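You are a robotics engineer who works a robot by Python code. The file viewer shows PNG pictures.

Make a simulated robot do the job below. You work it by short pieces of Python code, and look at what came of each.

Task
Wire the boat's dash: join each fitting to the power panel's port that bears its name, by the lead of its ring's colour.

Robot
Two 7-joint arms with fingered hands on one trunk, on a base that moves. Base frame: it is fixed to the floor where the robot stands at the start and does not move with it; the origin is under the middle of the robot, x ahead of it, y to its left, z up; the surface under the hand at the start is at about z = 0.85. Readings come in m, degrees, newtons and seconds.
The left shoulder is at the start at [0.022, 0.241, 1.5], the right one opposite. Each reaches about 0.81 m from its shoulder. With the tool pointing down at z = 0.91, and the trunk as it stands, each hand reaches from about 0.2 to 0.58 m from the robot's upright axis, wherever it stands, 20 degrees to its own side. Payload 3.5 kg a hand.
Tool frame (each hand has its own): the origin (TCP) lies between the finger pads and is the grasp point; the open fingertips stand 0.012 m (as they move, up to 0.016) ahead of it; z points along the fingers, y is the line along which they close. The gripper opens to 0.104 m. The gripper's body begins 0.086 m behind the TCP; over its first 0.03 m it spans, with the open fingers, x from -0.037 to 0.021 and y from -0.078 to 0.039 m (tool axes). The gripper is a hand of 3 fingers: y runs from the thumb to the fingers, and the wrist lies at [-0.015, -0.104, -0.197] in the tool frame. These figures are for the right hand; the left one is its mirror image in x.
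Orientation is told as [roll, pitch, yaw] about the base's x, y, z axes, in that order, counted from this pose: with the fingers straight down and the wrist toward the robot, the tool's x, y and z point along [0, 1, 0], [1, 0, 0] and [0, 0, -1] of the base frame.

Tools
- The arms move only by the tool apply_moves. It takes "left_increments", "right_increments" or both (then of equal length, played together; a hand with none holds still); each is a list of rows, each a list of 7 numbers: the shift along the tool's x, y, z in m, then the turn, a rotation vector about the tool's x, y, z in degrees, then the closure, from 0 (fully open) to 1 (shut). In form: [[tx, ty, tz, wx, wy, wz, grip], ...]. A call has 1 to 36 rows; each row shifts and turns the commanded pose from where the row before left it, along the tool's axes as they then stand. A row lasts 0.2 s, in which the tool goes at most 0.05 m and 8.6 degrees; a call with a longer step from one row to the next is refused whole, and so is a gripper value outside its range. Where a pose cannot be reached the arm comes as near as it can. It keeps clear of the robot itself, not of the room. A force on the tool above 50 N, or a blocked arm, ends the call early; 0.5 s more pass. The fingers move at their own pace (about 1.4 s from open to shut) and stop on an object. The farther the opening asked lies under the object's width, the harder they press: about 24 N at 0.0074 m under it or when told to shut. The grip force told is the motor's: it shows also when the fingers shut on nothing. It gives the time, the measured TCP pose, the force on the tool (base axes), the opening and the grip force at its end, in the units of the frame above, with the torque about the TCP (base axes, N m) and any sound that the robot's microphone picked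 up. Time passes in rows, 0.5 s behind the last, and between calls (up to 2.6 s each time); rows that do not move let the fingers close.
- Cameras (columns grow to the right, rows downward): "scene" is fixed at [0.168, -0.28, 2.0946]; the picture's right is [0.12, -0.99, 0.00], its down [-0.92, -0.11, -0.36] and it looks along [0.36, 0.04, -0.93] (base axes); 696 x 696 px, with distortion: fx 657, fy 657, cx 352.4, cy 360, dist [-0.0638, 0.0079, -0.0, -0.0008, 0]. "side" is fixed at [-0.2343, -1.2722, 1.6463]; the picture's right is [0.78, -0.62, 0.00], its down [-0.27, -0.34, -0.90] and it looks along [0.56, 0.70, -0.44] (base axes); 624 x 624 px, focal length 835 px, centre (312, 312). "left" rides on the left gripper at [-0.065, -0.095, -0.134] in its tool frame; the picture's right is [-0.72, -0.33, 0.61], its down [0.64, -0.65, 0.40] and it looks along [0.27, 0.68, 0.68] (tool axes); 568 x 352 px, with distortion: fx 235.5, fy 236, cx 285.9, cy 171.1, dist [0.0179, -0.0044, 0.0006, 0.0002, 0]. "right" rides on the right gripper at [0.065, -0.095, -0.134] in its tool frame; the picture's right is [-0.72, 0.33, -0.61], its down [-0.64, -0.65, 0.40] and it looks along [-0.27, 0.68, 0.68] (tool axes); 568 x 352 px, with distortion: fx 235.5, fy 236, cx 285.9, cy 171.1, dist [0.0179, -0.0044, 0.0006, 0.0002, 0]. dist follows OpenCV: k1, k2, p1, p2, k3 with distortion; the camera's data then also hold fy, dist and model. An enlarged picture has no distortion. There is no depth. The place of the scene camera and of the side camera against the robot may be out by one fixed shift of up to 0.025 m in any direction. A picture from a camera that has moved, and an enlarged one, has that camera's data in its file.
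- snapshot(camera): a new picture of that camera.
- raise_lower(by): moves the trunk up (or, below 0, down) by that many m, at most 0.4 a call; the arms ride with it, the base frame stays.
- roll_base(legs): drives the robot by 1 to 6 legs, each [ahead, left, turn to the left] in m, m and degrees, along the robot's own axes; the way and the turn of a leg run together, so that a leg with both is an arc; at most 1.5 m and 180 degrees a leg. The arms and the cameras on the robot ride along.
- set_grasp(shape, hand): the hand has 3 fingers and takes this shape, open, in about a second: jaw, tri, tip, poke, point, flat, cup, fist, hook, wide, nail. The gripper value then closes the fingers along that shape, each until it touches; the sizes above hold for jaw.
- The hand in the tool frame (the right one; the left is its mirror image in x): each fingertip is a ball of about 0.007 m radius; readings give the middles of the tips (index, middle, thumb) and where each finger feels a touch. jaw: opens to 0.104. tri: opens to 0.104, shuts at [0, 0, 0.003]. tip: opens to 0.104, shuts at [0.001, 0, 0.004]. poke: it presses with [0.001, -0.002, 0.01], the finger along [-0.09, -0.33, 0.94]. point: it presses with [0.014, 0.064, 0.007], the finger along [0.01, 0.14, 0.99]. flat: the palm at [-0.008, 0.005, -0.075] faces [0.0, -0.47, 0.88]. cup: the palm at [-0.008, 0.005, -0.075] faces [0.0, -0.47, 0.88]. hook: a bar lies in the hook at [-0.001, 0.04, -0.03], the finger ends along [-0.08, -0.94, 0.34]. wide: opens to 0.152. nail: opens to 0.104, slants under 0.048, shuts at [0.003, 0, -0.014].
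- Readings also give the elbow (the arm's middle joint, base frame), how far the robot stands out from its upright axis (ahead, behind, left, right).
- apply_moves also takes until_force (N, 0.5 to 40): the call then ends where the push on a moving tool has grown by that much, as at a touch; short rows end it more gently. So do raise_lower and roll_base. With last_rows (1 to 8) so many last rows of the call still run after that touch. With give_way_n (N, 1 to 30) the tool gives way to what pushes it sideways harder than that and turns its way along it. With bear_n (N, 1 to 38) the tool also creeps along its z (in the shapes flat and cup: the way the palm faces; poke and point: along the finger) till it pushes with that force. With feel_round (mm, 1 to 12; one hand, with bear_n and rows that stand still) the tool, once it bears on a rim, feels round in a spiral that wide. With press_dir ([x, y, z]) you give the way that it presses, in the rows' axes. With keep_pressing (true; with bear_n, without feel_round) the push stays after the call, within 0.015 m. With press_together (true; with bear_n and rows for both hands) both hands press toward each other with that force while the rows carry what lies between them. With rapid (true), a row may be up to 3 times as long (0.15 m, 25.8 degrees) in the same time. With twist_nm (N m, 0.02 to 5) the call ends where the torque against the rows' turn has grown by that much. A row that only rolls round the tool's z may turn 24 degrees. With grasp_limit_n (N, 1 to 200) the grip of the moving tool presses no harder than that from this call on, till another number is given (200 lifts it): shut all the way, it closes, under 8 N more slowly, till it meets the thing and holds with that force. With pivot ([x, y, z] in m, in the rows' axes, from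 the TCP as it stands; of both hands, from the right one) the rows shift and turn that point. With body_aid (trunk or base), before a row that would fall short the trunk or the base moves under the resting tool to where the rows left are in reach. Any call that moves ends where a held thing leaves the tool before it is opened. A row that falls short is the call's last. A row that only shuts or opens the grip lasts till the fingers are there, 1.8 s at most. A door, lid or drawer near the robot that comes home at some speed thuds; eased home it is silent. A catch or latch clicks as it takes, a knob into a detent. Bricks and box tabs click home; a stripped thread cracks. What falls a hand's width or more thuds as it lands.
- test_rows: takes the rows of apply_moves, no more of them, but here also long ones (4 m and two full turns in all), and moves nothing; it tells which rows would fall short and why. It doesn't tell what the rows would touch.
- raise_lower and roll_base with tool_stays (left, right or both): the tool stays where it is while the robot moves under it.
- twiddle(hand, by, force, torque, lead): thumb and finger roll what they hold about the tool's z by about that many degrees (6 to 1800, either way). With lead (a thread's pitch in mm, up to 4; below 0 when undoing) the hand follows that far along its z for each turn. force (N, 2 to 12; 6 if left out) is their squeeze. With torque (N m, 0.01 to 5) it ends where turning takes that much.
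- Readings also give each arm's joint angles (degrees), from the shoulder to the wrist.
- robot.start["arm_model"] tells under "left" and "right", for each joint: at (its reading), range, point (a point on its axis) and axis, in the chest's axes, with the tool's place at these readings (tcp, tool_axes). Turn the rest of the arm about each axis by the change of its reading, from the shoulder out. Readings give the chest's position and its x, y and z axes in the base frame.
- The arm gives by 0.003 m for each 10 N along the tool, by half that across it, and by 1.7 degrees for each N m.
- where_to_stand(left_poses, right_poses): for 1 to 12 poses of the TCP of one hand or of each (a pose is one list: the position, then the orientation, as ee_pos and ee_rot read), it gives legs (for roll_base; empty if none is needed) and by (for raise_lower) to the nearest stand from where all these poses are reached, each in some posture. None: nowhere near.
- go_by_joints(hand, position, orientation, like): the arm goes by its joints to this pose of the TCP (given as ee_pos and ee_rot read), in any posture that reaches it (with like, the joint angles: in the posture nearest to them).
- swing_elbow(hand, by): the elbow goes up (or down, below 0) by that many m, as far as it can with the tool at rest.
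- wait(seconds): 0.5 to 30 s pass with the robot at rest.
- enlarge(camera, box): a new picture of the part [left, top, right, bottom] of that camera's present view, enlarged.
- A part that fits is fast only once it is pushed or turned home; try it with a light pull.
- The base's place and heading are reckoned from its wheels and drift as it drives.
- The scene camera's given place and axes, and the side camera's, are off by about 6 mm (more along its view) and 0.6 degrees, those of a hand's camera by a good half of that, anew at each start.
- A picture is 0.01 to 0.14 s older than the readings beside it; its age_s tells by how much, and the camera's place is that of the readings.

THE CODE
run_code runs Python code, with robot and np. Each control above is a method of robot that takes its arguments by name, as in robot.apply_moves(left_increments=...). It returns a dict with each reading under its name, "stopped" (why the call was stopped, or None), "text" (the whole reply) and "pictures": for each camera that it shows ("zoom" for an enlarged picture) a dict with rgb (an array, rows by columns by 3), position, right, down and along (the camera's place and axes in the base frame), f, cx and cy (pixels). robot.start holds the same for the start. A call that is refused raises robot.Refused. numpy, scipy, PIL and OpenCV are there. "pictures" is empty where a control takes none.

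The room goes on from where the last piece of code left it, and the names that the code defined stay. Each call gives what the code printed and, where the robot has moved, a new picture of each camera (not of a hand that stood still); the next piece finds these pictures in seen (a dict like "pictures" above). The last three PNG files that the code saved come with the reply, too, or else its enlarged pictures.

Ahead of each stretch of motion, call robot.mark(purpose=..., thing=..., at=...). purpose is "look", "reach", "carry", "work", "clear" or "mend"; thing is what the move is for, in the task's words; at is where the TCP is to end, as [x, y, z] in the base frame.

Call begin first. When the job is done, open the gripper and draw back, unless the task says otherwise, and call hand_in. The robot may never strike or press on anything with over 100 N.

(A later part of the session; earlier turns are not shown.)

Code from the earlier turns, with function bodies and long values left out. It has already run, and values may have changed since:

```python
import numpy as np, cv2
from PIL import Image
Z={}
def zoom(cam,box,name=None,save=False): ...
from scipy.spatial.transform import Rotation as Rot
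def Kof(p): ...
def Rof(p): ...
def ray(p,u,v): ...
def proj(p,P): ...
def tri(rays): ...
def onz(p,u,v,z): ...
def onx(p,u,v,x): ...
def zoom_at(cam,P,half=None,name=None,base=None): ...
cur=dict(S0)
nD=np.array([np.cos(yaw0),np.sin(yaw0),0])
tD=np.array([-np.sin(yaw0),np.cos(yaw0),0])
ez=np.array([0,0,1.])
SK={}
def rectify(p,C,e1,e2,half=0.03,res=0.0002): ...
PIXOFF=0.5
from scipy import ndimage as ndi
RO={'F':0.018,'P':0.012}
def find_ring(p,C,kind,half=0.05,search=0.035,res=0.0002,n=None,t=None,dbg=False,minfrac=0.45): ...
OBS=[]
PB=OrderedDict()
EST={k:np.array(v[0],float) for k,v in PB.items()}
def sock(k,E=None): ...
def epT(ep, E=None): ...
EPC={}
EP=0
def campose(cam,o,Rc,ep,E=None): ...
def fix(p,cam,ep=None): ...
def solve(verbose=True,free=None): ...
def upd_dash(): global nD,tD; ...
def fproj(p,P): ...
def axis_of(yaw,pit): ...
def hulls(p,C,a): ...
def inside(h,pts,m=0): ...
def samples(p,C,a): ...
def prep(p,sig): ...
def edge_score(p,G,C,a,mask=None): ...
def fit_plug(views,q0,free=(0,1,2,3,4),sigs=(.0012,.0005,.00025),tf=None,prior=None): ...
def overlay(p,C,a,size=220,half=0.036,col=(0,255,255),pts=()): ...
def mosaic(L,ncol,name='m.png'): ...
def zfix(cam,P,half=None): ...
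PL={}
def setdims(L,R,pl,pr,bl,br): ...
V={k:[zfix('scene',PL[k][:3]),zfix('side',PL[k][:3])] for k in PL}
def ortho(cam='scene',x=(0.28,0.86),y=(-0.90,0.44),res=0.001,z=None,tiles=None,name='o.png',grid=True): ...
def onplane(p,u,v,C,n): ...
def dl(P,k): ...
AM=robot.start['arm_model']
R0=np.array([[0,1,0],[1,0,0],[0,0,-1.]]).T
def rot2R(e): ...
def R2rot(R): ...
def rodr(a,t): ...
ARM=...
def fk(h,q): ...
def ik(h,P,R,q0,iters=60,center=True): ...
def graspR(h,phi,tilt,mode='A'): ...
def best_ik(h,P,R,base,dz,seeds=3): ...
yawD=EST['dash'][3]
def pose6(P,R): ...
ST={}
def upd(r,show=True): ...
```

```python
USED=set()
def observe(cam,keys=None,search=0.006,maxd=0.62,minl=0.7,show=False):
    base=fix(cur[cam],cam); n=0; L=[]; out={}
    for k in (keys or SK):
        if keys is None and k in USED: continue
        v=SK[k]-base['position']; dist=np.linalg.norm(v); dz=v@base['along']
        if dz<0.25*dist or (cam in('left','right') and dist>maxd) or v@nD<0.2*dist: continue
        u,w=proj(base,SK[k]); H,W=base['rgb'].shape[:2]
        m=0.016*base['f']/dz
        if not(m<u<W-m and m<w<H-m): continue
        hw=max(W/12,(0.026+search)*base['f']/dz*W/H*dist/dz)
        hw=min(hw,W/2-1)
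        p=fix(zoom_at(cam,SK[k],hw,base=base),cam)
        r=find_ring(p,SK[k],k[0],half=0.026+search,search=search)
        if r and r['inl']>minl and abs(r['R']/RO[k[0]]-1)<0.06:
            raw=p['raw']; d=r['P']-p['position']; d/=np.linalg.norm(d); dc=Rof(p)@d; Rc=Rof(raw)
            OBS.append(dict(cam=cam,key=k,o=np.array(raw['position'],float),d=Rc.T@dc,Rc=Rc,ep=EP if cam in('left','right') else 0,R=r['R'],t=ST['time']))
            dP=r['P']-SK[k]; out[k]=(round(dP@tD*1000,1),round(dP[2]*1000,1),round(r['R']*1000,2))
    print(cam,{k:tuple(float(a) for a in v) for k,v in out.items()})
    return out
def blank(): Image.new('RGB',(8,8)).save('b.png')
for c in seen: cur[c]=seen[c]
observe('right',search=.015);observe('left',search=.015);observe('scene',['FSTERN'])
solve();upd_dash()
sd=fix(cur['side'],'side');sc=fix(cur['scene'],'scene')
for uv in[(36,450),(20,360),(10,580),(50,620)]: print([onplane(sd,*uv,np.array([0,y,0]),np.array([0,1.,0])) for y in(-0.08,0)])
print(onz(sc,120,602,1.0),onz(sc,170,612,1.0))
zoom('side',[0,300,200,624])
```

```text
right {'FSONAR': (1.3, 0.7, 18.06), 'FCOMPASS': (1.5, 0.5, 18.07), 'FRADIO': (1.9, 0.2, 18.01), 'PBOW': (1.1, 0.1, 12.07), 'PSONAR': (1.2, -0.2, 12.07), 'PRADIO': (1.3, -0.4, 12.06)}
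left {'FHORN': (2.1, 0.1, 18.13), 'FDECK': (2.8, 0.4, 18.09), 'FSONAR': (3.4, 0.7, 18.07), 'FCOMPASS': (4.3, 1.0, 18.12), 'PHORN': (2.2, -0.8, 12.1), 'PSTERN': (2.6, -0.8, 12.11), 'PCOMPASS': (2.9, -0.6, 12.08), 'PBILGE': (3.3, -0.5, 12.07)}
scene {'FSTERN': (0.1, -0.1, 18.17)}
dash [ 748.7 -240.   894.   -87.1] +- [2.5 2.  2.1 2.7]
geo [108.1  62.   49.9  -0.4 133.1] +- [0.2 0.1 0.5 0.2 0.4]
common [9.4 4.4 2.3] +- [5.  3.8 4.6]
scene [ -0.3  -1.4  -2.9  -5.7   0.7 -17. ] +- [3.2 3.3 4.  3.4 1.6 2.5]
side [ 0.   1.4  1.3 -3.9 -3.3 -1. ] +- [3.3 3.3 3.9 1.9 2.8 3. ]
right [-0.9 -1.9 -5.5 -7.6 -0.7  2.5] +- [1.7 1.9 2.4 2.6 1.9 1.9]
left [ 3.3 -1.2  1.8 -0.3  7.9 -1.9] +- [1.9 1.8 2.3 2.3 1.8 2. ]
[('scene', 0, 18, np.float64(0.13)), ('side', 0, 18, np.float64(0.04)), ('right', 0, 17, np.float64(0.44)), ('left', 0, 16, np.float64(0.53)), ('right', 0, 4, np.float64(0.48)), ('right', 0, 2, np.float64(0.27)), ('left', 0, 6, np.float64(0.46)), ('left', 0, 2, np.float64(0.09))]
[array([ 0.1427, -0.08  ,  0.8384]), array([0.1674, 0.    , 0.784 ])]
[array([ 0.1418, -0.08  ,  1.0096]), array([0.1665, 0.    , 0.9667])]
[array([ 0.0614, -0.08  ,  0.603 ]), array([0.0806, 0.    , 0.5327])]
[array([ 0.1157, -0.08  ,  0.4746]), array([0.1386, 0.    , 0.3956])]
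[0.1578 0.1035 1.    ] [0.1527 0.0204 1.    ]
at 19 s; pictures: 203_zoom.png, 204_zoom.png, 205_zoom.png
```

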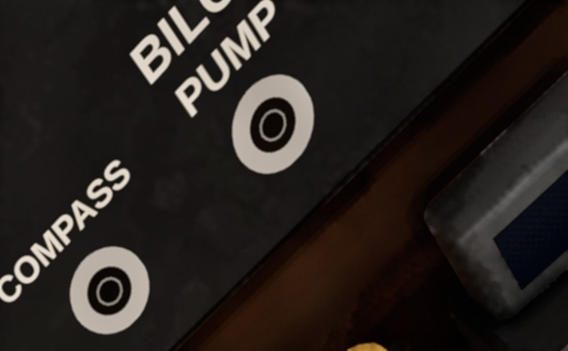

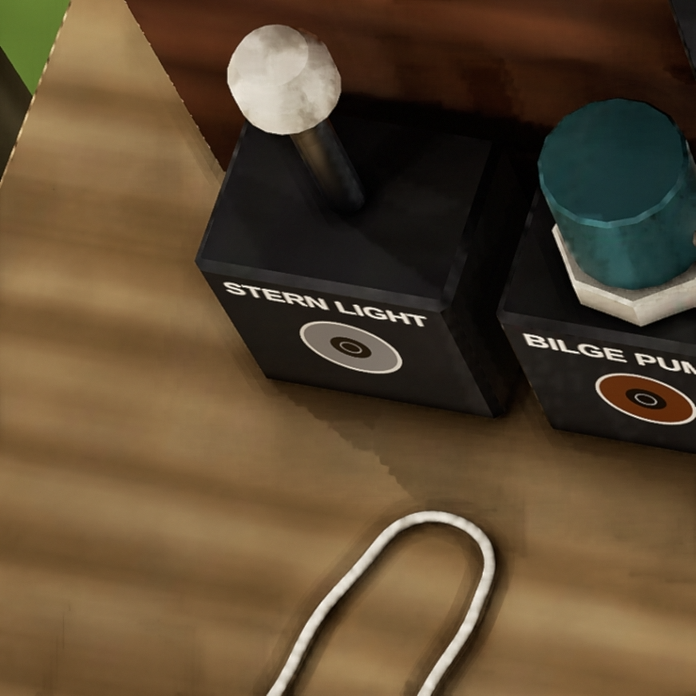

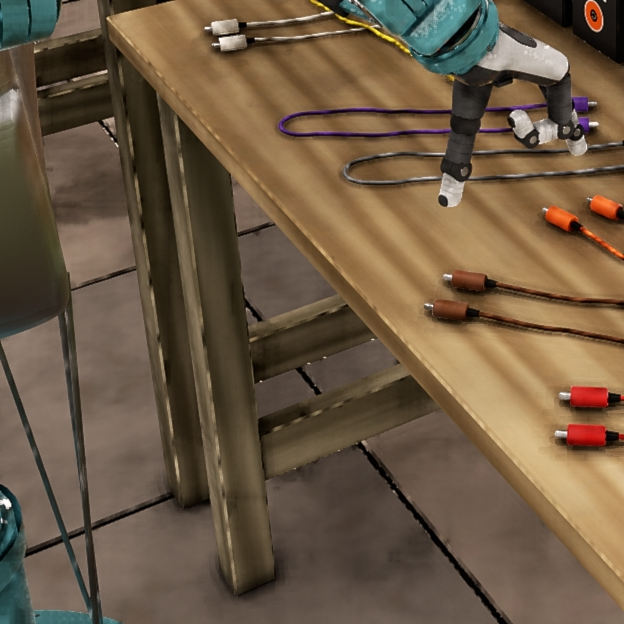

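```python
PB['geo']=([0.108,0.062,0.05,0.0,0.133],[.00005,.00005,.0002,.0001,.0002])
solve();upd_dash();yawD=EST['dash'][3]
def refit_all(keys=None):
    for k in (keys or PL):
        V[k]=[fix(v['raw'],v['cam'],0) for v in V[k]]
old={k:[ (v['position'],Rof(v)) for v in V[k]] for k in PL}
for k in PL:
    uv=[fproj(v,PL[k][:3]) for v in V[k]]
    V[k]=[fix(v['raw'],v['cam'],0) for v in V[k]]
    P,e=tri([ray(v,*u) for v,u in zip(V[k],uv)]); PL[k][:3]=P
    PL[k],s=fit_plug(V[k],PL[k],free=(0,1,2,3),sigs=(.0005,.00025))
print(np.array([PL[k][2] for k in PL]))
CH0=np.array([0.0485-0.0011,0,1.2032]); CHR0=np.array(ST['chest axes']).T
def stand(s,d=0.63): return SK['FSONAR']*[1,1,0]-nD*d+tD*s
def chest_at(s,d=0.63):
    Rz=Rot.from_rotvec([0,0,yawD]).as_matrix(); return stand(s,d)+Rz@CH0,Rz@CHR0
SEEDS=[[30,30,0,60,0,0,0],[40,50,-30,80,60,30,60],[40,50,-30,80,-60,-30,-60],[30,60,-30,70,90,30,-90],[30,60,-30,70,-90,-30,90]]
def ikc(h,P,R,ch,seeds=SEEDS):
    c,Rc=ch; out=[]
    for s in seeds:
        q,e,m=ik(h,Rc.T@(P-c),Rc.T@R,s,30); out.append((e>0.002,-m if e<.002 else e,e,m,q))
        if e<.002 and m>20: break
    out.sort(key=lambda a:a[:2]); return out[0][4],out[0][2],out[0][3]
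ss=[.2,.1,0,-.1,-.2,-.3]
import time;t0=time.time()
def row(h,P,R):
    s=''
    for x in ss:
        c,Rc=chest_at(x); W=P+R@np.array([.015 if h=='left' else -.015,-.1044,-.1973]); sh=c+Rc@np.array([.02,.2405 if h=='left' else -.2405,0])
        if np.linalg.norm(W-sh)>.585: s+='   .';continue
        q,e,m=ikc(h,P,R,(c,Rc)); s+=' %3d'%m if e<.002 else '   x'
    return s
print(' '*10,'  |'.join(h+m+str(ss) for h in 'lr' for m in 'AB'))
for k in ['white2','yellow2','purple2','grey1','orange1','brown1','blue1','green1','red1']:
    print('%-9s'%k,' |'.join(row(h,PL[k][:3],graspR(h,PL[k][3],40,m)) for h in('left','right') for m in 'AB'))
for k in SK:
    print('%-9s'%k,' |'.join(row(h,SK[k]-nD*.016,graspR(h,yawD,40,m)) for h in('left','right') for m in 'AB'))
print(time.time()-t0)
```

```text
dash [ 748.3 -240.2  894.   -87. ] +- [2.1 2.  2.1 2.7]
geo [108.   62.   50.   -0.1 133. ] +- [0.  0.  0.2 0.1 0.2]
common [9.3 5.6 1.7] +- [4.2 3.7 4.2]
scene [ -0.8  -2.   -3.2  -5.2  -0.6 -17. ] +- [3.1 3.3 3.9 1.9 1.4 2.5]
side [-0.   2.   0.4 -4.3 -3.7 -0.3] +- [3.2 3.2 3.8 1.2 2.4 1.8]
right [-0.8 -2.  -5.5 -7.3 -0.4  2.8] +- [1.7 1.8 2.4 2.3 1.8 1.9]
left [ 3.4 -1.1  1.7 -0.1  7.6 -1.7] +- [1.9 1.8 2.3 2.1 1.7 1.9]
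[('scene', 0, 18, np.float64(0.07)), ('side', 0, 18, np.float64(0.04)), ('right', 0, 17, np.float64(0.48)), ('left', 0, 16, np.float64(0.62)), ('right', 0, 4, np.float64(0.52)), ('right', 0, 2, np.float64(0.34)), ('left', 0, 6, np.float64(0.53)), ('left', 0, 2, np.float64(0.21))]
[0.8599 0.8599 0.8595 0.8597 0.8596 0.8596 0.8596 0.8595 0.8599 0.86   0.8597 0.8599 0.8597 0.8599 0.8598 0.8596 0.8596 0.8599]
           lA[0.2, 0.1, 0, -0.1, -0.2, -0.3]  |lB[0.2, 0.1, 0, -0.1, -0.2, -0.3]  |rA[0.2, 0.1, 0, -0.1, -0.2, -0.3]  |rB[0.2, 0.1, 0, -0.1, -0.2, -0.3]
white2       x   2   9  16  27  40 |  22  20  18   3   .   . |   .   .   .   .   .   . |  10   .   .   .   .   .
yellow2     34  28  20   9   .   . |  26  23  28  39  57  51 |   2   x   .   .   .   . |   .   .   .   .   .   .
purple2     29  42  31  53  59  43 |   0  11  20  25  23  28 |  27  33  22   5   .   . |   7   x   .   .   .   .
grey1       15  33  21  42  60  52 |   .   2  13  20  25  28 |  33  37  29  18   x   . |  12   7   .   .   .   .
orange1      .   .   x   x   6  15 |   .   .   .   .   .   x |   4  10  15  12   .   . |  46  36  33  37  26  16
brown1       .   .   x   x   x   1 |   .   .   x  21  25  22 |   1   x   5  10   8   . |  24  24  17  19  27  23
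blue1        .   .   .   .   .   . |   .   .   .   1  17  25 |  56  43  36  26  20  13 |   .   .   .   .   .   .
green1       .   .   .   .   .   9 |   .   .   .   .   .   . |   .   .   .  48  63  47 |  53  41  30  27  26  21
red1         .   .   .   .   x   x |   .   .   .   .  10  21 |  14   2   x   x   x   1 |  21  25  37  28  23  26
FSTERN      51  47  51   .   .   . |  17  23  31  25  29   . |   .   .   .   .   .   . |   .   .   .   .   .   .
FBILGE      54  50  45  54   .   . |   9  16  23  30  24  27 |  21   x   .   .   .   . |   .   .   .   .   .   .
FHORN       47  55  48  42  56   . |   x   9  16  22  30  23 |  41  23   x   .   .   . |   x   .   .   .   .   .
FDECK       28  45  55  46  40  58 |   .   x   8  15  22  29 |  56  43  25   2   .   . |   7   x   .   .   .   .
FSONAR       4  26  44  55  43  38 |   .   .   x   7  15  21 |  43  55  44  26   4   . |  15   7   x   .   .   .
FCOMPASS     .   2  25  43  56  40 |   .   .   .   x   7  14 |  40  46  55  45  28   7 |  22  15   8   x   .   .
FRADIO       .   .   x  23  41  56 |   .   .   .   .   x   6 |  56  42  48  55  47  29 |  30  22  16   9   x   .
FBAIT        .   .   .   x  22  40 |   .   .   .   .   .   x |   .  54  45  50  54  48 |  24  30  23  16   9   0
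FBOW         .   .   .   .   .  20 |   .   .   .   .   .   . |   .   .  51  47  51  52 |  29  25  31  23  17  10
PHORN       47  61  58  42  29   . |   1   8  15  22  21  22 |  31  12   .   .   .   . |   .   .   .   .   .   .
PSTERN      37  53  64  28  47   . |   x   4  11  17  25  25 |  42  24   x   .   .   . |   x   .   .   .   .   .
PCOMPASS    26  43  58  56  37  40 |   .   x   7  13  20  20 |  52  35  18   .   .   . |   3   .   .   .   .   .
PBILGE      15  33  49  63  21  44 |   .   .   2   9  16  23 |  60  46  29   9   .   . |   8   x   .   .   .   .
PBAIT        .  22  39  55  61  31 |   .   .   x   5  12  18 |  61  55  40  22   .   . |  12   5   x   .   .   .
PDECK        .   9  29  46  60  57 |   .   .   .   x   8  14 |  21  63  49  33  15   . |  16   9   2   .   .   .
PBOW         .   .  18  35  51  64 |   .   .   .   .   3  10 |  37  56  58  43  26   4 |  20  13   7   x   .   .
PSONAR       .   .   x  24  42  57 |   .   .   .   .   x   6 |  47  28  64  53  37  20 |  25  17  11   4   x   .
PRADIO       .   .   .  12  31  48 |   .   .   .   .   .   1 |  29  42  58  61  47  31 |  22  22  15   8   1   .
7.292171478271484
at 19 s; pictures: none, as the robot has not moved
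```

```python
def drive_to(s,d=0.63,**kw):
    global EP
    R,t=epT(EP); x,y,hd=ST['robot x, y, heading']
    B=R@np.array([x,y,0])+t; hw=np.radians(hd)+np.arctan2(R[1,0],R[0,0])
    dth=yawD-hw
    if abs(dth)<np.radians(1): dth=0
    v=Rot.from_rotvec([0,0,-(hw+dth/2)]).as_matrix()@(stand(s,d)-B)
    r=upd(robot.roll_base(legs=[[float(v[0]),float(v[1]),float(np.degrees(dth))]],**kw),False)
    x,y,hd=ST['robot x, y, heading']; c=np.array([x,y,0.]); sh=R@c+t-c
    EP+=1; EPC[EP]=c; q0=[sh[0],sh[1],np.arctan2(R[1,0],R[0,0])]
    PB['ep%d'%EP]=(q0,[.006,.006,.012]); EST['ep%d'%EP]=np.array(q0)
    return r
robot.mark(purpose='reach',thing='green lead',at=[float(x) for x in PL['green1'][:3]])
r=drive_to(0.0); print(r['text'])
```

```text
time: 21.7
left_ee_pos: [0.5921, -0.2605, 1.0909]
left_ee_rot: [0.1, -0.1, -4.9]
left_wrist_force: [1.0, 0.6, -0.1]
left_torque: [0.04, 0.0, -0.01]
left_opening: 0.1034
left_grip_force: 0.0
left_shape: jaw
left_fingertips: [[-0.0062, 0.0583, 0.003], [0.011, 0.0596, 0.0041], [0.0002, -0.0597, 0.0018]]
left_joint angles: [87.5, 3.4, -63.0, 102.7, 43.9, -115.1, 76.7]
left_elbow: [0.5059, 0.0137, 1.1593]
right_ee_pos: [0.4654, -0.6381, 1.0228]
right_ee_rot: [0.0, -0.1, -4.9]
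right_wrist_force: [0.5, 0.0, -0.1]
right_torque: [0.0, 0.0, -0.02]
right_opening: 0.0973
right_grip_force: 0.1
right_shape: tip
right_fingertips: [[0.0007, 0.0586, 0.0023], [-0.0092, -0.0025, -0.0469], [0.0003, -0.06, 0.0015]]
right_joint angles: [6.6, 142.8, -33.5, 132.4, 45.8, -4.8, 86.0]
right_elbow: [0.1775, -0.6294, 1.4337]
trunk travel left (down, up): [-0.297, 0.457]
robot x, y, heading: [0.119, -0.1899, -5.0]
stands out: [0.551, 0.24, 0.306, 0.509]
chest position: [0.1682, -0.1908, 1.2038]
chest axes: [[0.9877, -0.0868, -0.1301], [0.0876, 0.9962, 0.0004], [0.1296, -0.0118, 0.9915]]
at 22 s; pictures: scene, right, left, side
```

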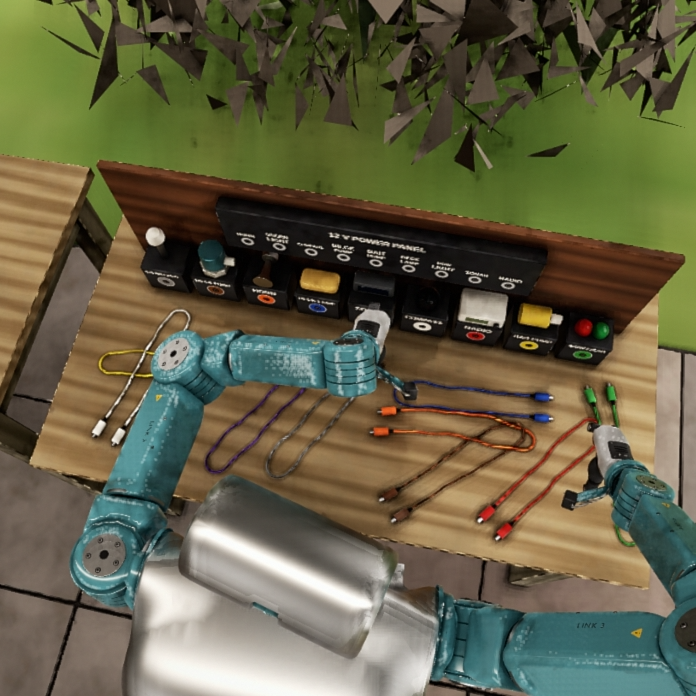

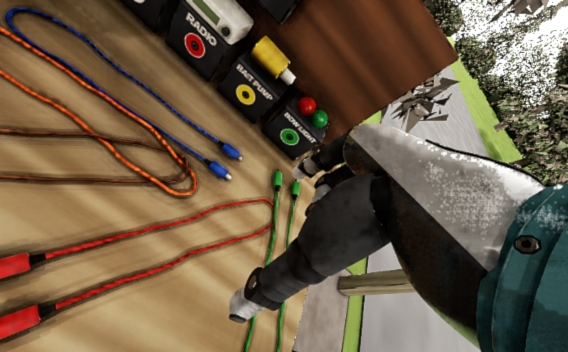

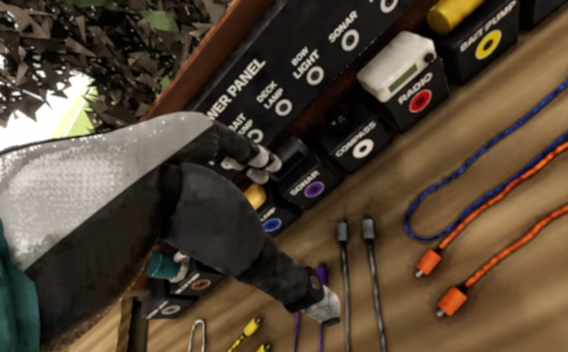

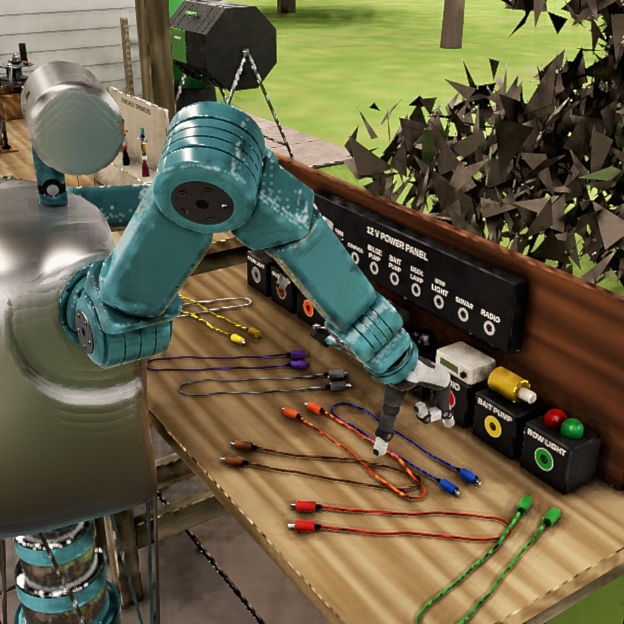

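```python
for c in seen: cur[c]=seen[c]
observe('right',search=.012);observe('left',search=.012)
solve();upd_dash();yawD=EST['dash'][3]
def tcp(h):
    R,t=epT(EP); return R@np.array(ST[h+'_ee_pos'])+t, R@rot2R(ST[h+'_ee_rot'])
def toreck(P):
    R,t=epT(EP); return [float(round(x,4)) for x in R.T@(np.array(P)-t)]
GR={'left':0.0,'right':0.0}
def dense(start,wps,blend=0.35,vp=0.04,vr=7.5):
    W=[start]+list(wps); Ps=[];Qs=[];Gs=[]
    for (P0,Ra,g0),(P1,Rb,g1) in zip(W[:-1],W[1:]):
        rv=Rot.from_matrix(Rb@Ra.T).as_rotvec()
        n=max(2,int(20*max(np.linalg.norm(P1-P0)/vp,np.degrees(np.linalg.norm(rv))/vr,abs(g1-g0)/0.14)))
        u=np.arange(n)/n
        Ps.append(P0+np.outer(u,P1-P0)); Qs.append((Rot.from_rotvec(np.outer(u,rv))*Rot.from_matrix(Ra)).as_quat()); Gs.append(g0+u*(g1-g0))
    Ps=np.vstack(Ps+[W[-1][0]]);Qs=np.vstack(Qs+[Rot.from_matrix(W[-1][1]).as_quat()]);Gs=np.concatenate(Gs+[[W[-1][2]]])
    for i in range(1,len(Qs)):
        if Qs[i]@Qs[i-1]<0: Qs[i]*=-1
    X=np.c_[Ps,Qs,Gs]; k=max(1,int(blend*100))|1
    X=np.vstack([np.repeat(X[:1],k,0),X,np.repeat(X[-1:],k,0)])
    X=ndi.uniform_filter1d(X,k,axis=0,mode='nearest')[k//2:len(X)-k//2]
    return X
def nrows(X): return int(np.ceil((len(X)-1)/20))
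def torows(X,n):
    idx=np.linspace(0,len(X)-1,n+1); Y=np.array([np.interp(idx,np.arange(len(X)),X[:,j]) for j in range(8)]).T
    Rs=Rot.from_quat(Y[:,3:7]).as_matrix(); rows=[]
    for i in range(n):
        rows.append([float(x) for x in np.r_[Rs[i].T@(Y[i+1,:3]-Y[i,:3]),np.degrees(Rot.from_matrix(Rs[i].T@Rs[i+1]).as_rotvec()),np.clip(Y[i+1,7],0,1)]])
    return rows
def mkrows(paths,**kw):
    Xs={h:dense((*tcp(h),GR[h]),w,**kw) for h,w in paths.items()}
    n=max(nrows(X) for X in Xs.values())
    return {h+'_increments':torows(X,n) for h,X in Xs.items()}
def test(paths,**kw):
    rows=mkrows(paths,**kw); n=len(next(iter(rows.values())))
    if n>36: rows=mkrows(paths,**{**kw,'vp':kw.get('vp',.04)*n/34,'vr':kw.get('vr',7.5)*n/34})
    r=robot.test_rows(**rows); print(n,'rows:',r['text'].replace('\n',' | ')); return r
def brief(h):
    P,R=tcp(h)
    print(h,'t',ST['time'],'P',P,'rot',np.round(R2rot(R),1),'F',ST[h+'_wrist_force'],'open',ST[h+'_opening'],'grip',ST[h+'_grip_force'],'q',ST[h+'_joint angles'],'stop:',ST['stopped'])
KNOWN=None
def extras(r):
    ks=tuple(robot.start.keys())
    ex=[l for l in r['text'].split('\n') if not l.split(':')[0] in ks]
    if ex: print('  >>',' | '.join(ex))
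def go(paths,blend=0.35,vp=0.04,vr=7.5,tail=0,**kw):
    rows=mkrows(paths,blend=blend,vp=vp,vr=vr)
    for k in rows: rows[k]+=[[0,0,0,0,0,0,rows[k][-1][6]]]*tail
    n=len(next(iter(rows.values()))); m=int(np.ceil(n/36)); sz=int(np.ceil(n/m))
    for i in range(0,n,sz):
        r=upd(robot.apply_moves(**{k:v[i:i+sz] for k,v in rows.items()},**kw),False); extras(r)
        for h in paths: GR[h]=rows[h+'_increments'][min(n,i+sz)-1][6]
        if r['stopped']: break
    for h in paths:
        brief(h); P,R=tcp(h); print('   err mm',np.round((P-paths[h][-1][0])*1000,1),'deg',np.round(np.degrees(Rot.from_matrix(R@paths[h][-1][1].T).as_rotvec()),2),n,'rows')
    return r
def remeasure(k,cams,free=(0,1,2,3),q0=None,sigs=(.0012,.0005,.00025)):
    q0=PL[k] if q0 is None else np.array(q0,float)
    vs=[]
    for c in cams:
        base=fix(cur[c],c); dz=(q0[:3]-base['position'])@base['along']; H,W=base['rgb'].shape[:2]
        vs.append(zfix(c,q0[:3],min(W/2-1,max(W/12,0.036*base['f']/dz*W/H))))
    q,s=fit_plug(vs,q0,free=free,sigs=sigs)
    print(k,cams,q[:3],np.round(np.degrees(q[3:]),1),'score',round(s,2),'moved mm',np.round((q[:3]-q0[:3])*1000,1))
    return q,[overlay(v,q[:3],axis_of(*q[3:]),size=300) for v in vs]
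L=[]
q,l=remeasure('green1',['scene','side']);L+=l;PL['green1']=q
q,l=remeasure('green1',['right'],free=(0,1,3));L+=l
mosaic(L,3)
TILT=40
for mode in 'AB':
    C=PL['green1'][:3];R=graspR('right',PL['green1'][3],TILT,mode);R2=graspR('right',yawD,TILT,mode)
    test({'right':[(C+ez*.06-axis_of(PL['green1'][3],0)*.02,R,.7),(C,R,.7),(C+ez*.035,R,1),(SK['FBOW']-nD*.04,R2,1),(SK['FBOW']-nD*.014,R2,1)]})
```

```text
right {'FRADIO': (-1.5, 2.1, 17.97), 'FBAIT': (-0.7, 2.1, 17.94), 'FBOW': (0.3, 2.1, 17.88)}
left {'FBILGE': (-2.9, 2.5, 18.31), 'FDECK': (-3.0, 3.1, 18.11), 'FSONAR': (-2.3, 3.5, 18.0), 'FCOMPASS': (-1.1, 3.7, 17.95), 'FRADIO': (0.7, 4.1, 17.82), 'FBAIT': (3.0, 4.4, 17.84), 'PBAIT': (-2.3, 1.5, 12.04), 'PDECK': (-1.8, 1.5, 12.02), 'PBOW': (-1.1, 1.4, 12.02), 'PSONAR': (-0.3, 1.4, 11.99)}
dash [ 748.3 -240.5  893.8  -87. ] +- [2.1 2.  2.  2.6]
geo [108.   62.   50.   -0.1 132.9] +- [0.  0.  0.2 0.1 0.1]
common [9.2 5.1 1.2] +- [4.2 3.7 4.2]
scene [ -0.9  -1.6  -3.5  -5.6  -0.5 -17. ] +- [3.1 3.2 3.9 1.8 1.4 2.5]
side [ 0.3  2.   0.8 -4.5 -3.6 -0.2] +- [3.2 3.2 3.8 1.2 2.4 1.7]
right [-0.2 -1.8 -5.  -7.3  0.3  3.2] +- [1.6 1.8 2.3 2.1 1.6 1.8]
left [ 3.  -0.5  2.  -1.4  6.5 -1.8] +- [1.8 1.7 2.2 1.9 1.5 1.9]
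ep1 [-2.3  2.  -1.7] +- [0.8 1.  1.4]
[('scene', 0, 18, np.float64(0.08)), ('side', 0, 18, np.float64(0.05)), ('right', 0, 17, np.float64(0.51)), ('left', 0, 16, np.float64(0.73)), ('right', 0, 4, np.float64(0.49)), ('right', 0, 2, np.float64(0.34)), ('left', 0, 6, np.float64(0.57)), ('left', 0, 2, np.float64(0.33)), ('right', 1, 2, np.float64(0.17)), ('right', 1, 1, np.float64(0.09)), ('left', 1, 3, np.float64(0.42)), ('left', 1, 7, np.float64(0.42))]
green1 ['scene', 'side'] [ 0.6386 -0.6957  0.8595] [19.  0.] score 0.44 moved mm [ 0.2 -0.2 -0.3]
green1 ['right'] [ 0.6385 -0.6956  0.8595] [19.5  0. ] score 0.41 moved mm [-0.2  0.1  0. ]
25 rows: right hand would fall short: row 16, 17, 18, 19 (row 16: joint 1 at its end (1 is at the shoulder); short by 0.004 m and 2.0 degrees; another posture of the arm reaches the last pose; with body_aid the robot looks for a place from which the rows are in reach) | right fingertips at the last pose, as now bent (base frame): [[0.707, -0.613, 0.892], [0.677, -0.672, 0.935], [0.696, -0.731, 0.892]]
20 rows: every row is in reach | right fingertips at the last pose, as now bent (base frame): [[0.697, -0.729, 0.892], [0.664, -0.664, 0.924], [0.707, -0.611, 0.892]]
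at 38 s; pictures: scene, side, m.png
```

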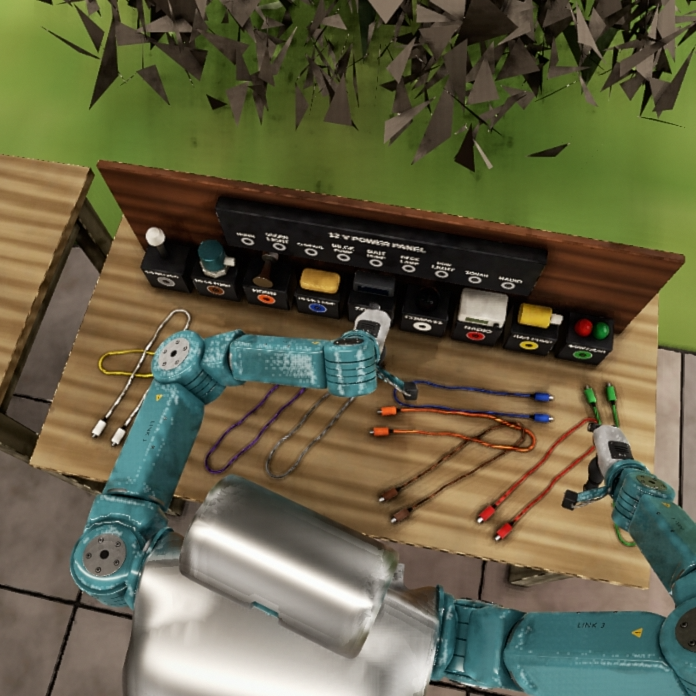

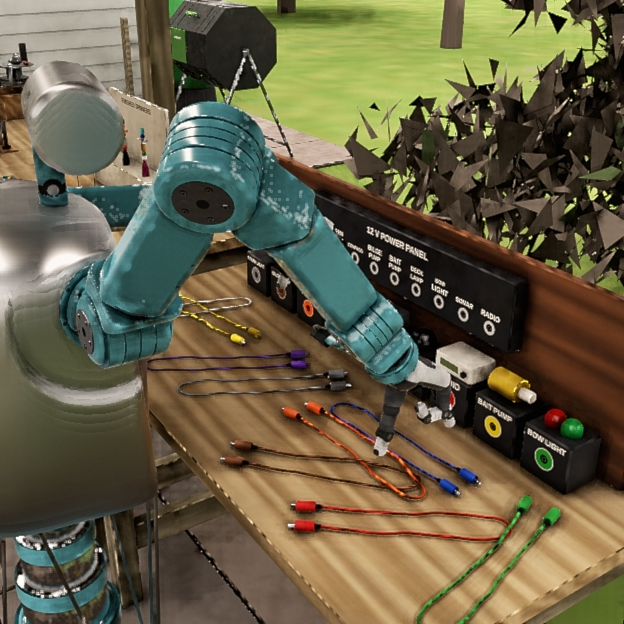

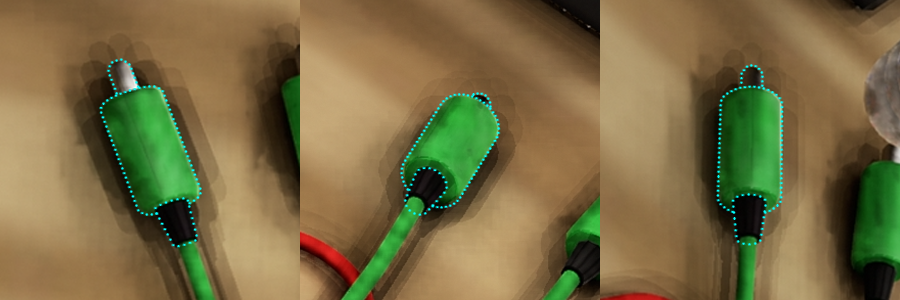

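```python
for c in seen: cur[c]=seen[c]
p=fix(zoom('side',[360,350,470,460]),'side')
P,R=tcp('right'); im=p['rgb'].copy()
for t in ST['right_fingertips']:
    u=fproj(p,P+R@np.array(t)); cv2.circle(im,(int(u[0]),int(u[1])),int(.007*p['f']/((P-p['position'])@p['along'])),(255,0,255),1)
Image.fromarray(im).save('h.png'); Z['hand']=p
p=fix(zoom('right',[200,100,420,340]),'right');im=p['rgb'].copy()
for t in ST['right_fingertips']:
    X=P+R@np.array(t);u=fproj(p,X); cv2.circle(im,(int(u[0]),int(u[1])),int(.007*p['f']/((X-p['position'])@p['along'])),(255,0,255),1)
Image.fromarray(im).save('h2.png')
```

```text
at 41 s; pictures: h.png, h2.png
```

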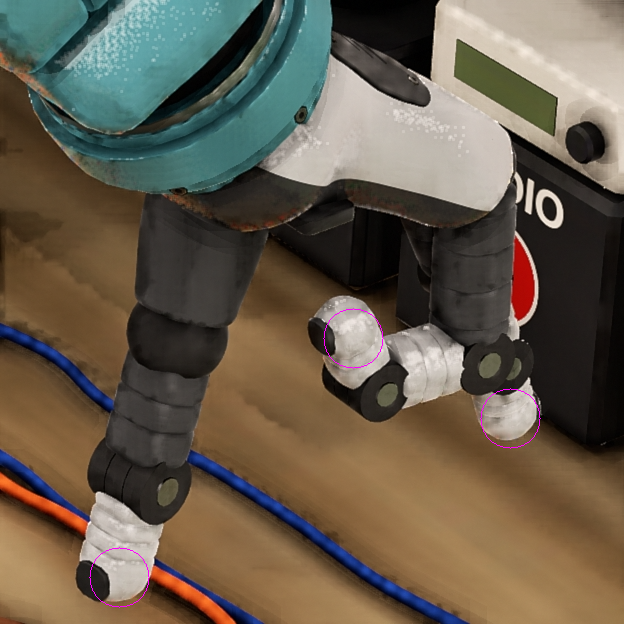

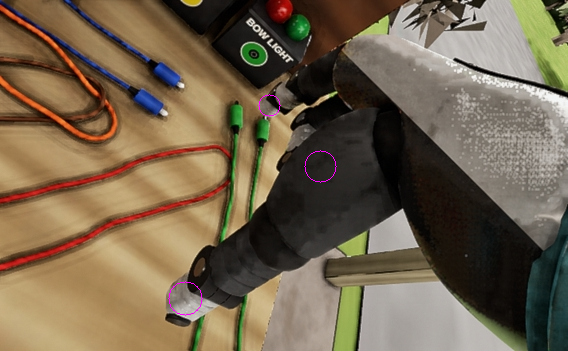

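```python
TILT=35
q=PL['green1'];C=q[:3];R=graspR('right',q[3],TILT,'B')
robot.mark(purpose='reach',thing='green lead',at=toreck(C))
r=go({'right':[(C+ez*.045-axis_of(q[3],0)*.012,R,.68)]},tail=1)
print(r['right_fingertips'])
```

```text
>> right joints allow a turn about the tool's z of: [130.0, -360.0]
right t 44.4 P [ 0.628  -0.6999  0.9048] rot [ 35.1   0.  -71.1] F [0.8, 0.1, -0.6] open 0.0318 grip 0.1 q [18.2, 58.4, -14.4, 104.3, 20.6, -64.3, 105.1] stop: None
   err mm [ 0.8 -0.3  0.3] deg [ 0.03 -0.09 -0.09] 13 rows
[[0.0008, 0.0227, 0.0039], [-0.0088, -0.0042, -0.0465], [-0.0003, -0.0235, 0.0033]]
at 44 s; pictures: scene, right, side
```

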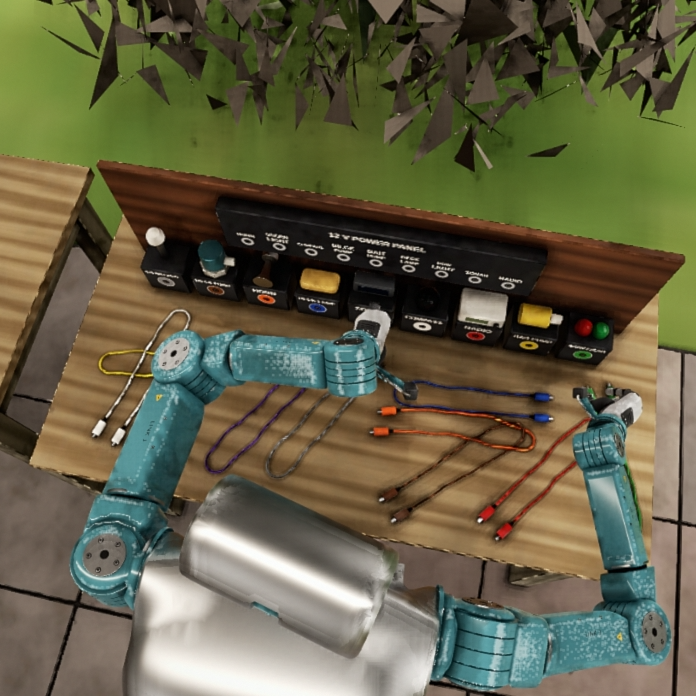

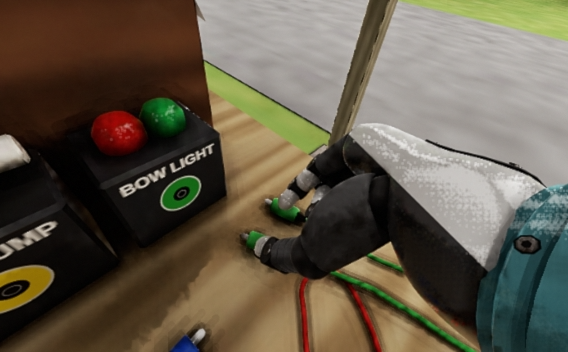

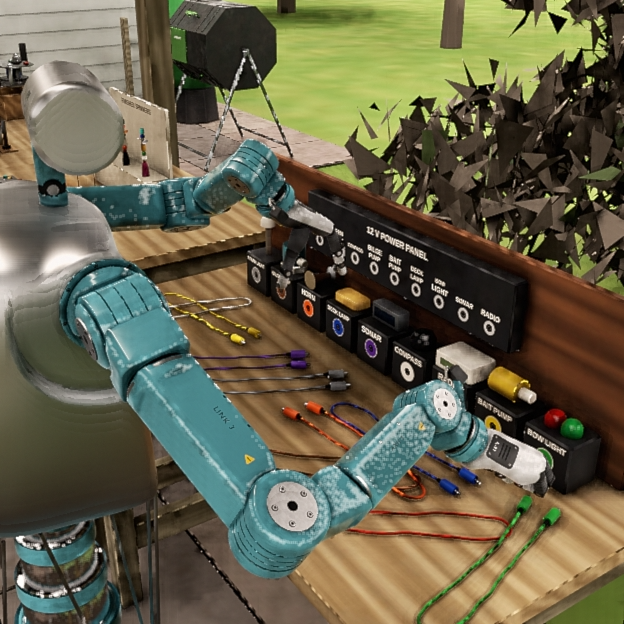

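```python
for c in seen: cur[c]=seen[c]
print(ST['right_elbow'])
observe('right',search=.008);observe('right',['FBAIT'],search=.008,minl=.5)
solve();upd_dash();yawD=EST['dash'][3]
L=[]
q,l=remeasure('green1',['scene','side']);L+=l;PL['green1']=q
q,l=remeasure('green1',['right'],free=(0,1));L+=l
q,l=remeasure('green2',['scene','side']);L+=l;PL['green2']=q
q,l=remeasure('green2',['right'],free=(0,1));L+=l
mosaic(L,3)
def showtips(h,cam,half=0.05,size=450):
    P,R=tcp(h); base=fix(cur[cam],cam); dz=(P-base['position'])@base['along']; H,W=base['rgb'].shape[:2]
    p=zfix(cam,P,min(W/2-1,max(W/12,half*base['f']/dz*W/H))); p=dict(p); im=p['rgb'].copy()
    for t in [ST[h+'_fingertips'][i] for i in(0,2)]:
        X=P+R@np.array(t);u=fproj(p,X)-PIXOFF; cv2.circle(im,(int(u[0]*16),int(u[1]*16)),int(16*.007*p['f']/((X-p['position'])@p['along'])),(255,0,255),1,cv2.LINE_AA,4)
    p['rgb']=im; return overlay(p,P,None,size=size,half=half)
mosaic([showtips('right',c,.04) for c in['right','scene','side']],3,'h.png')
```

```text
[0.1978, -0.6918, 1.0442]
right {'FBOW': (-0.7, -3.5, 18.18)}
right {}
dash [ 747.4 -239.3  893.1  -87.3] +- [1.3 1.  1.9 2.4]
geo [108.   62.   50.   -0.1 132.9] +- [0.  0.  0.2 0.1 0.1]
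common [8.2 6.5 0.4] +- [3.7 3.5 4.2]
scene [ -0.9  -1.7  -3.3  -5.6  -0.6 -17.3] +- [3.1 3.2 3.9 1.8 1.3 2.3]
side [ 0.1  2.   0.8 -4.5 -3.8 -0.4] +- [3.2 3.2 3.8 1.2 2.3 1.7]
right [-1.8 -2.  -5.5 -6.8  0.4  3. ] +- [0.8 0.9 2.1 1.9 1.5 1.7]
left [ 2.7  1.1  2.4 -1.4  6.2 -2.1] +- [1.5 1.  1.9 1.9 1.4 1.7]
ep1 [-2.6  1.8 -1.6] +- [0.7 1.  1.4]
[('side', 0, 18, np.float64(0.05)), ('right', 0, 17, np.float64(0.5)), ('left', 0, 16, np.float64(0.72)), ('right', 0, 4, np.float64(0.49)), ('right', 0, 2, np.float64(0.35)), ('left', 0, 6, np.float64(0.58)), ('left', 0, 2, np.float64(0.32)), ('right', 1, 2, np.float64(0.18)), ('right', 1, 1, np.float64(0.06)), ('left', 1, 3, np.float64(0.43)), ('left', 1, 7, np.float64(0.43)), ('right', 1, 1, np.float64(0.09))]
green1 ['scene', 'side'] [ 0.6377 -0.6943  0.8585] [18.5  0. ] score 0.32 moved mm [-1.   1.4 -1. ]
green1 ['right'] [ 0.6377 -0.6944  0.8585] [18.5  0. ] score 0.25 moved mm [ 0.1 -0.1  0. ]
green2 ['scene', 'side'] [ 0.6464 -0.7365  0.8584] [11.  0.] score 0.3 moved mm [-0.8  1.1 -1.2]
green2 ['right'] [ 0.6466 -0.7364  0.8584] [11.  0.] score 0.4 moved mm [0.3 0.2 0. ]
at 44 s; pictures: m.png, h.png
```

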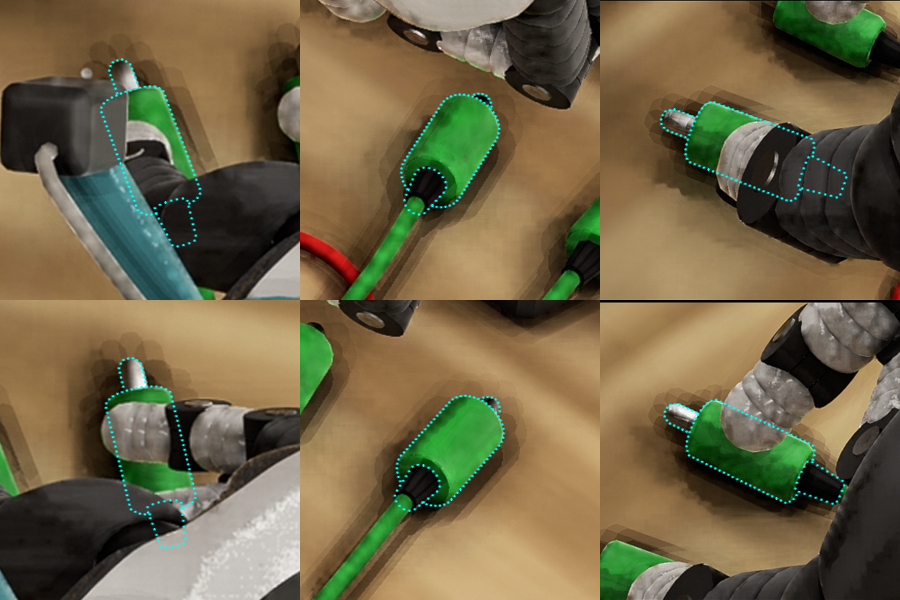

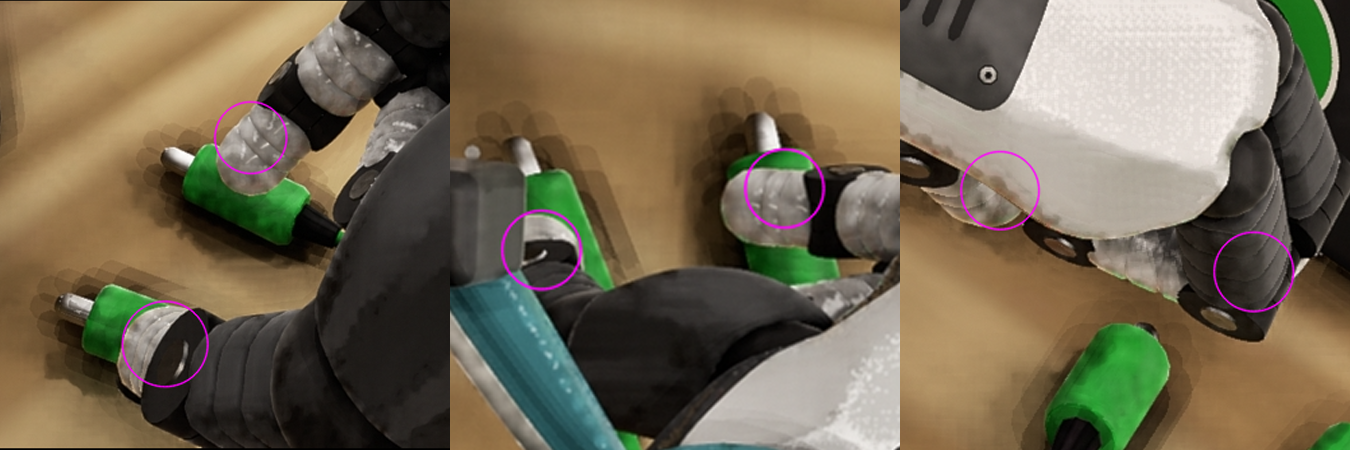

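```python
r=upd(robot.wait(seconds=0.5),False);brief('right');print(r['right_fingertips'])
r=robot.snapshot(camera='right');print(r.keys());cur['right']=r['pictures']['right']
mosaic([showtips('right',c,.06,600) for c in['right','scene']],2,'h.png')
```

```text
right t 44.9 P [ 0.6277 -0.7     0.9048] rot [ 35.1   0.  -71.1] F [-0.6, -0.8, 0.5] open 0.0337 grip 0.0 q [18.2, 58.5, -14.4, 104.3, 20.6, -64.3, 105.1] stop: None
[[0.0007, 0.0239, 0.0036], [-0.0088, -0.0042, -0.0465], [-0.0001, -0.0263, 0.0029]]
dict_keys(['stopped', 'text', 'taken', 'pictures'])
at 45 s; pictures: scene, side, h.png
```

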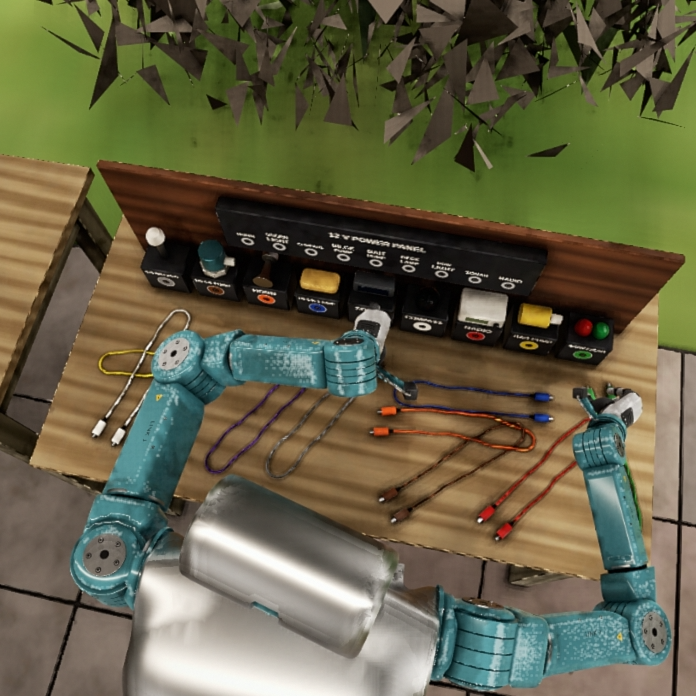

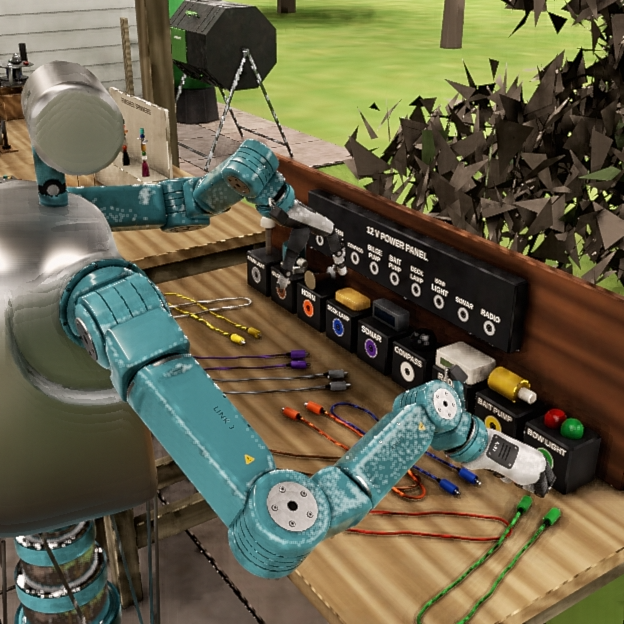

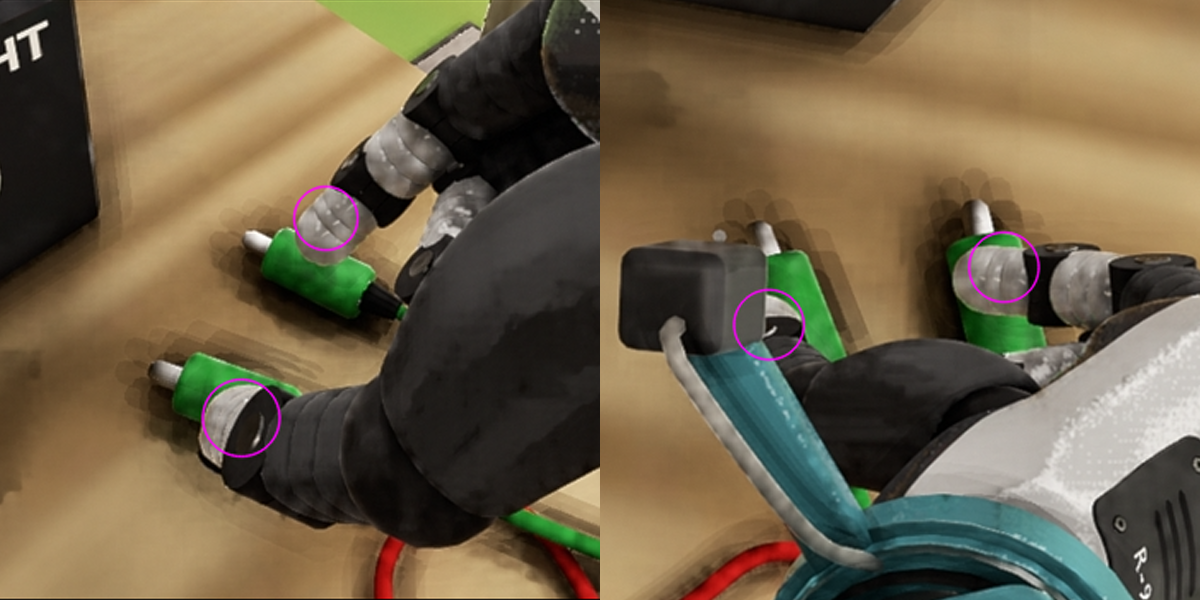

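```python
def tipsW(h):
    P,R=tcp(h); return [P+R@np.array(ST[h+'_fingertips'][i]) for i in(0,2)]
def lin(h,d,n,g=None,**kw):
    P,R=tcp(h); g=GR[h] if g is None else g
    rows=[[*map(float,R.T@np.array(d)/n),0,0,0,g]]*n
    r=upd(robot.apply_moves(**{h+'_increments':rows},**kw),False); GR[h]=g; extras(r); brief(h); return r
TIPOFF=np.array([0,0,0.0035])
q=PL['green1'];C=q[:3];R=graspR('right',q[3],TILT,'B');a=axis_of(q[3],0)
G=C-a*.0005-R@TIPOFF
go({'right':[(G+ez*.02,R,.70),(G+ez*.005,R,.70)]},vp=.02)
lin('right',-ez*.009,9,until_force=2.0)
print(tipsW('right'),C)
```

```text
>> right joints allow a turn about the tool's z of: [140.0, -150.0]
right t 46.0 P [ 0.6366 -0.6946  0.8655] rot [ 34.9   0.  -71.4] F [-0.3, -0.1, -0.1] open 0.0315 grip 0.1 q [18.7, 53.2, -17.0, 99.0, 15.1, -60.8, 105.4] stop: None
   err mm [ 1.3  0.5 -0.9] deg [-0.03  0.09  0.13] 4 rows
  >> right joints allow a turn about the tool's z of: [140.0, -150.0] | stopped in row 6 (right hand): the force on the tool changed by as much as was asked; the commanded pose now lies on the row's line, as far along as the tool got
right t 47.7 P [ 0.635  -0.6951  0.8615] rot [ 34.9  -0.1 -71.5] F [-0.1, -0.5, 0.6] open 0.0317 grip 0.1 q [18.4, 53.0, -16.9, 98.7, 14.8, -60.4, 105.5] stop: stopped in row 6 (right hand): the force on the tool changed by as much as was asked; the commanded pose now lies on the row's line, as far along as the tool got
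[array([ 0.6448, -0.716 ,  0.858 ]), array([ 0.6288, -0.6721,  0.8593])] [ 0.6377 -0.6943  0.8585]
at 48 s; pictures: scene, right, side
```

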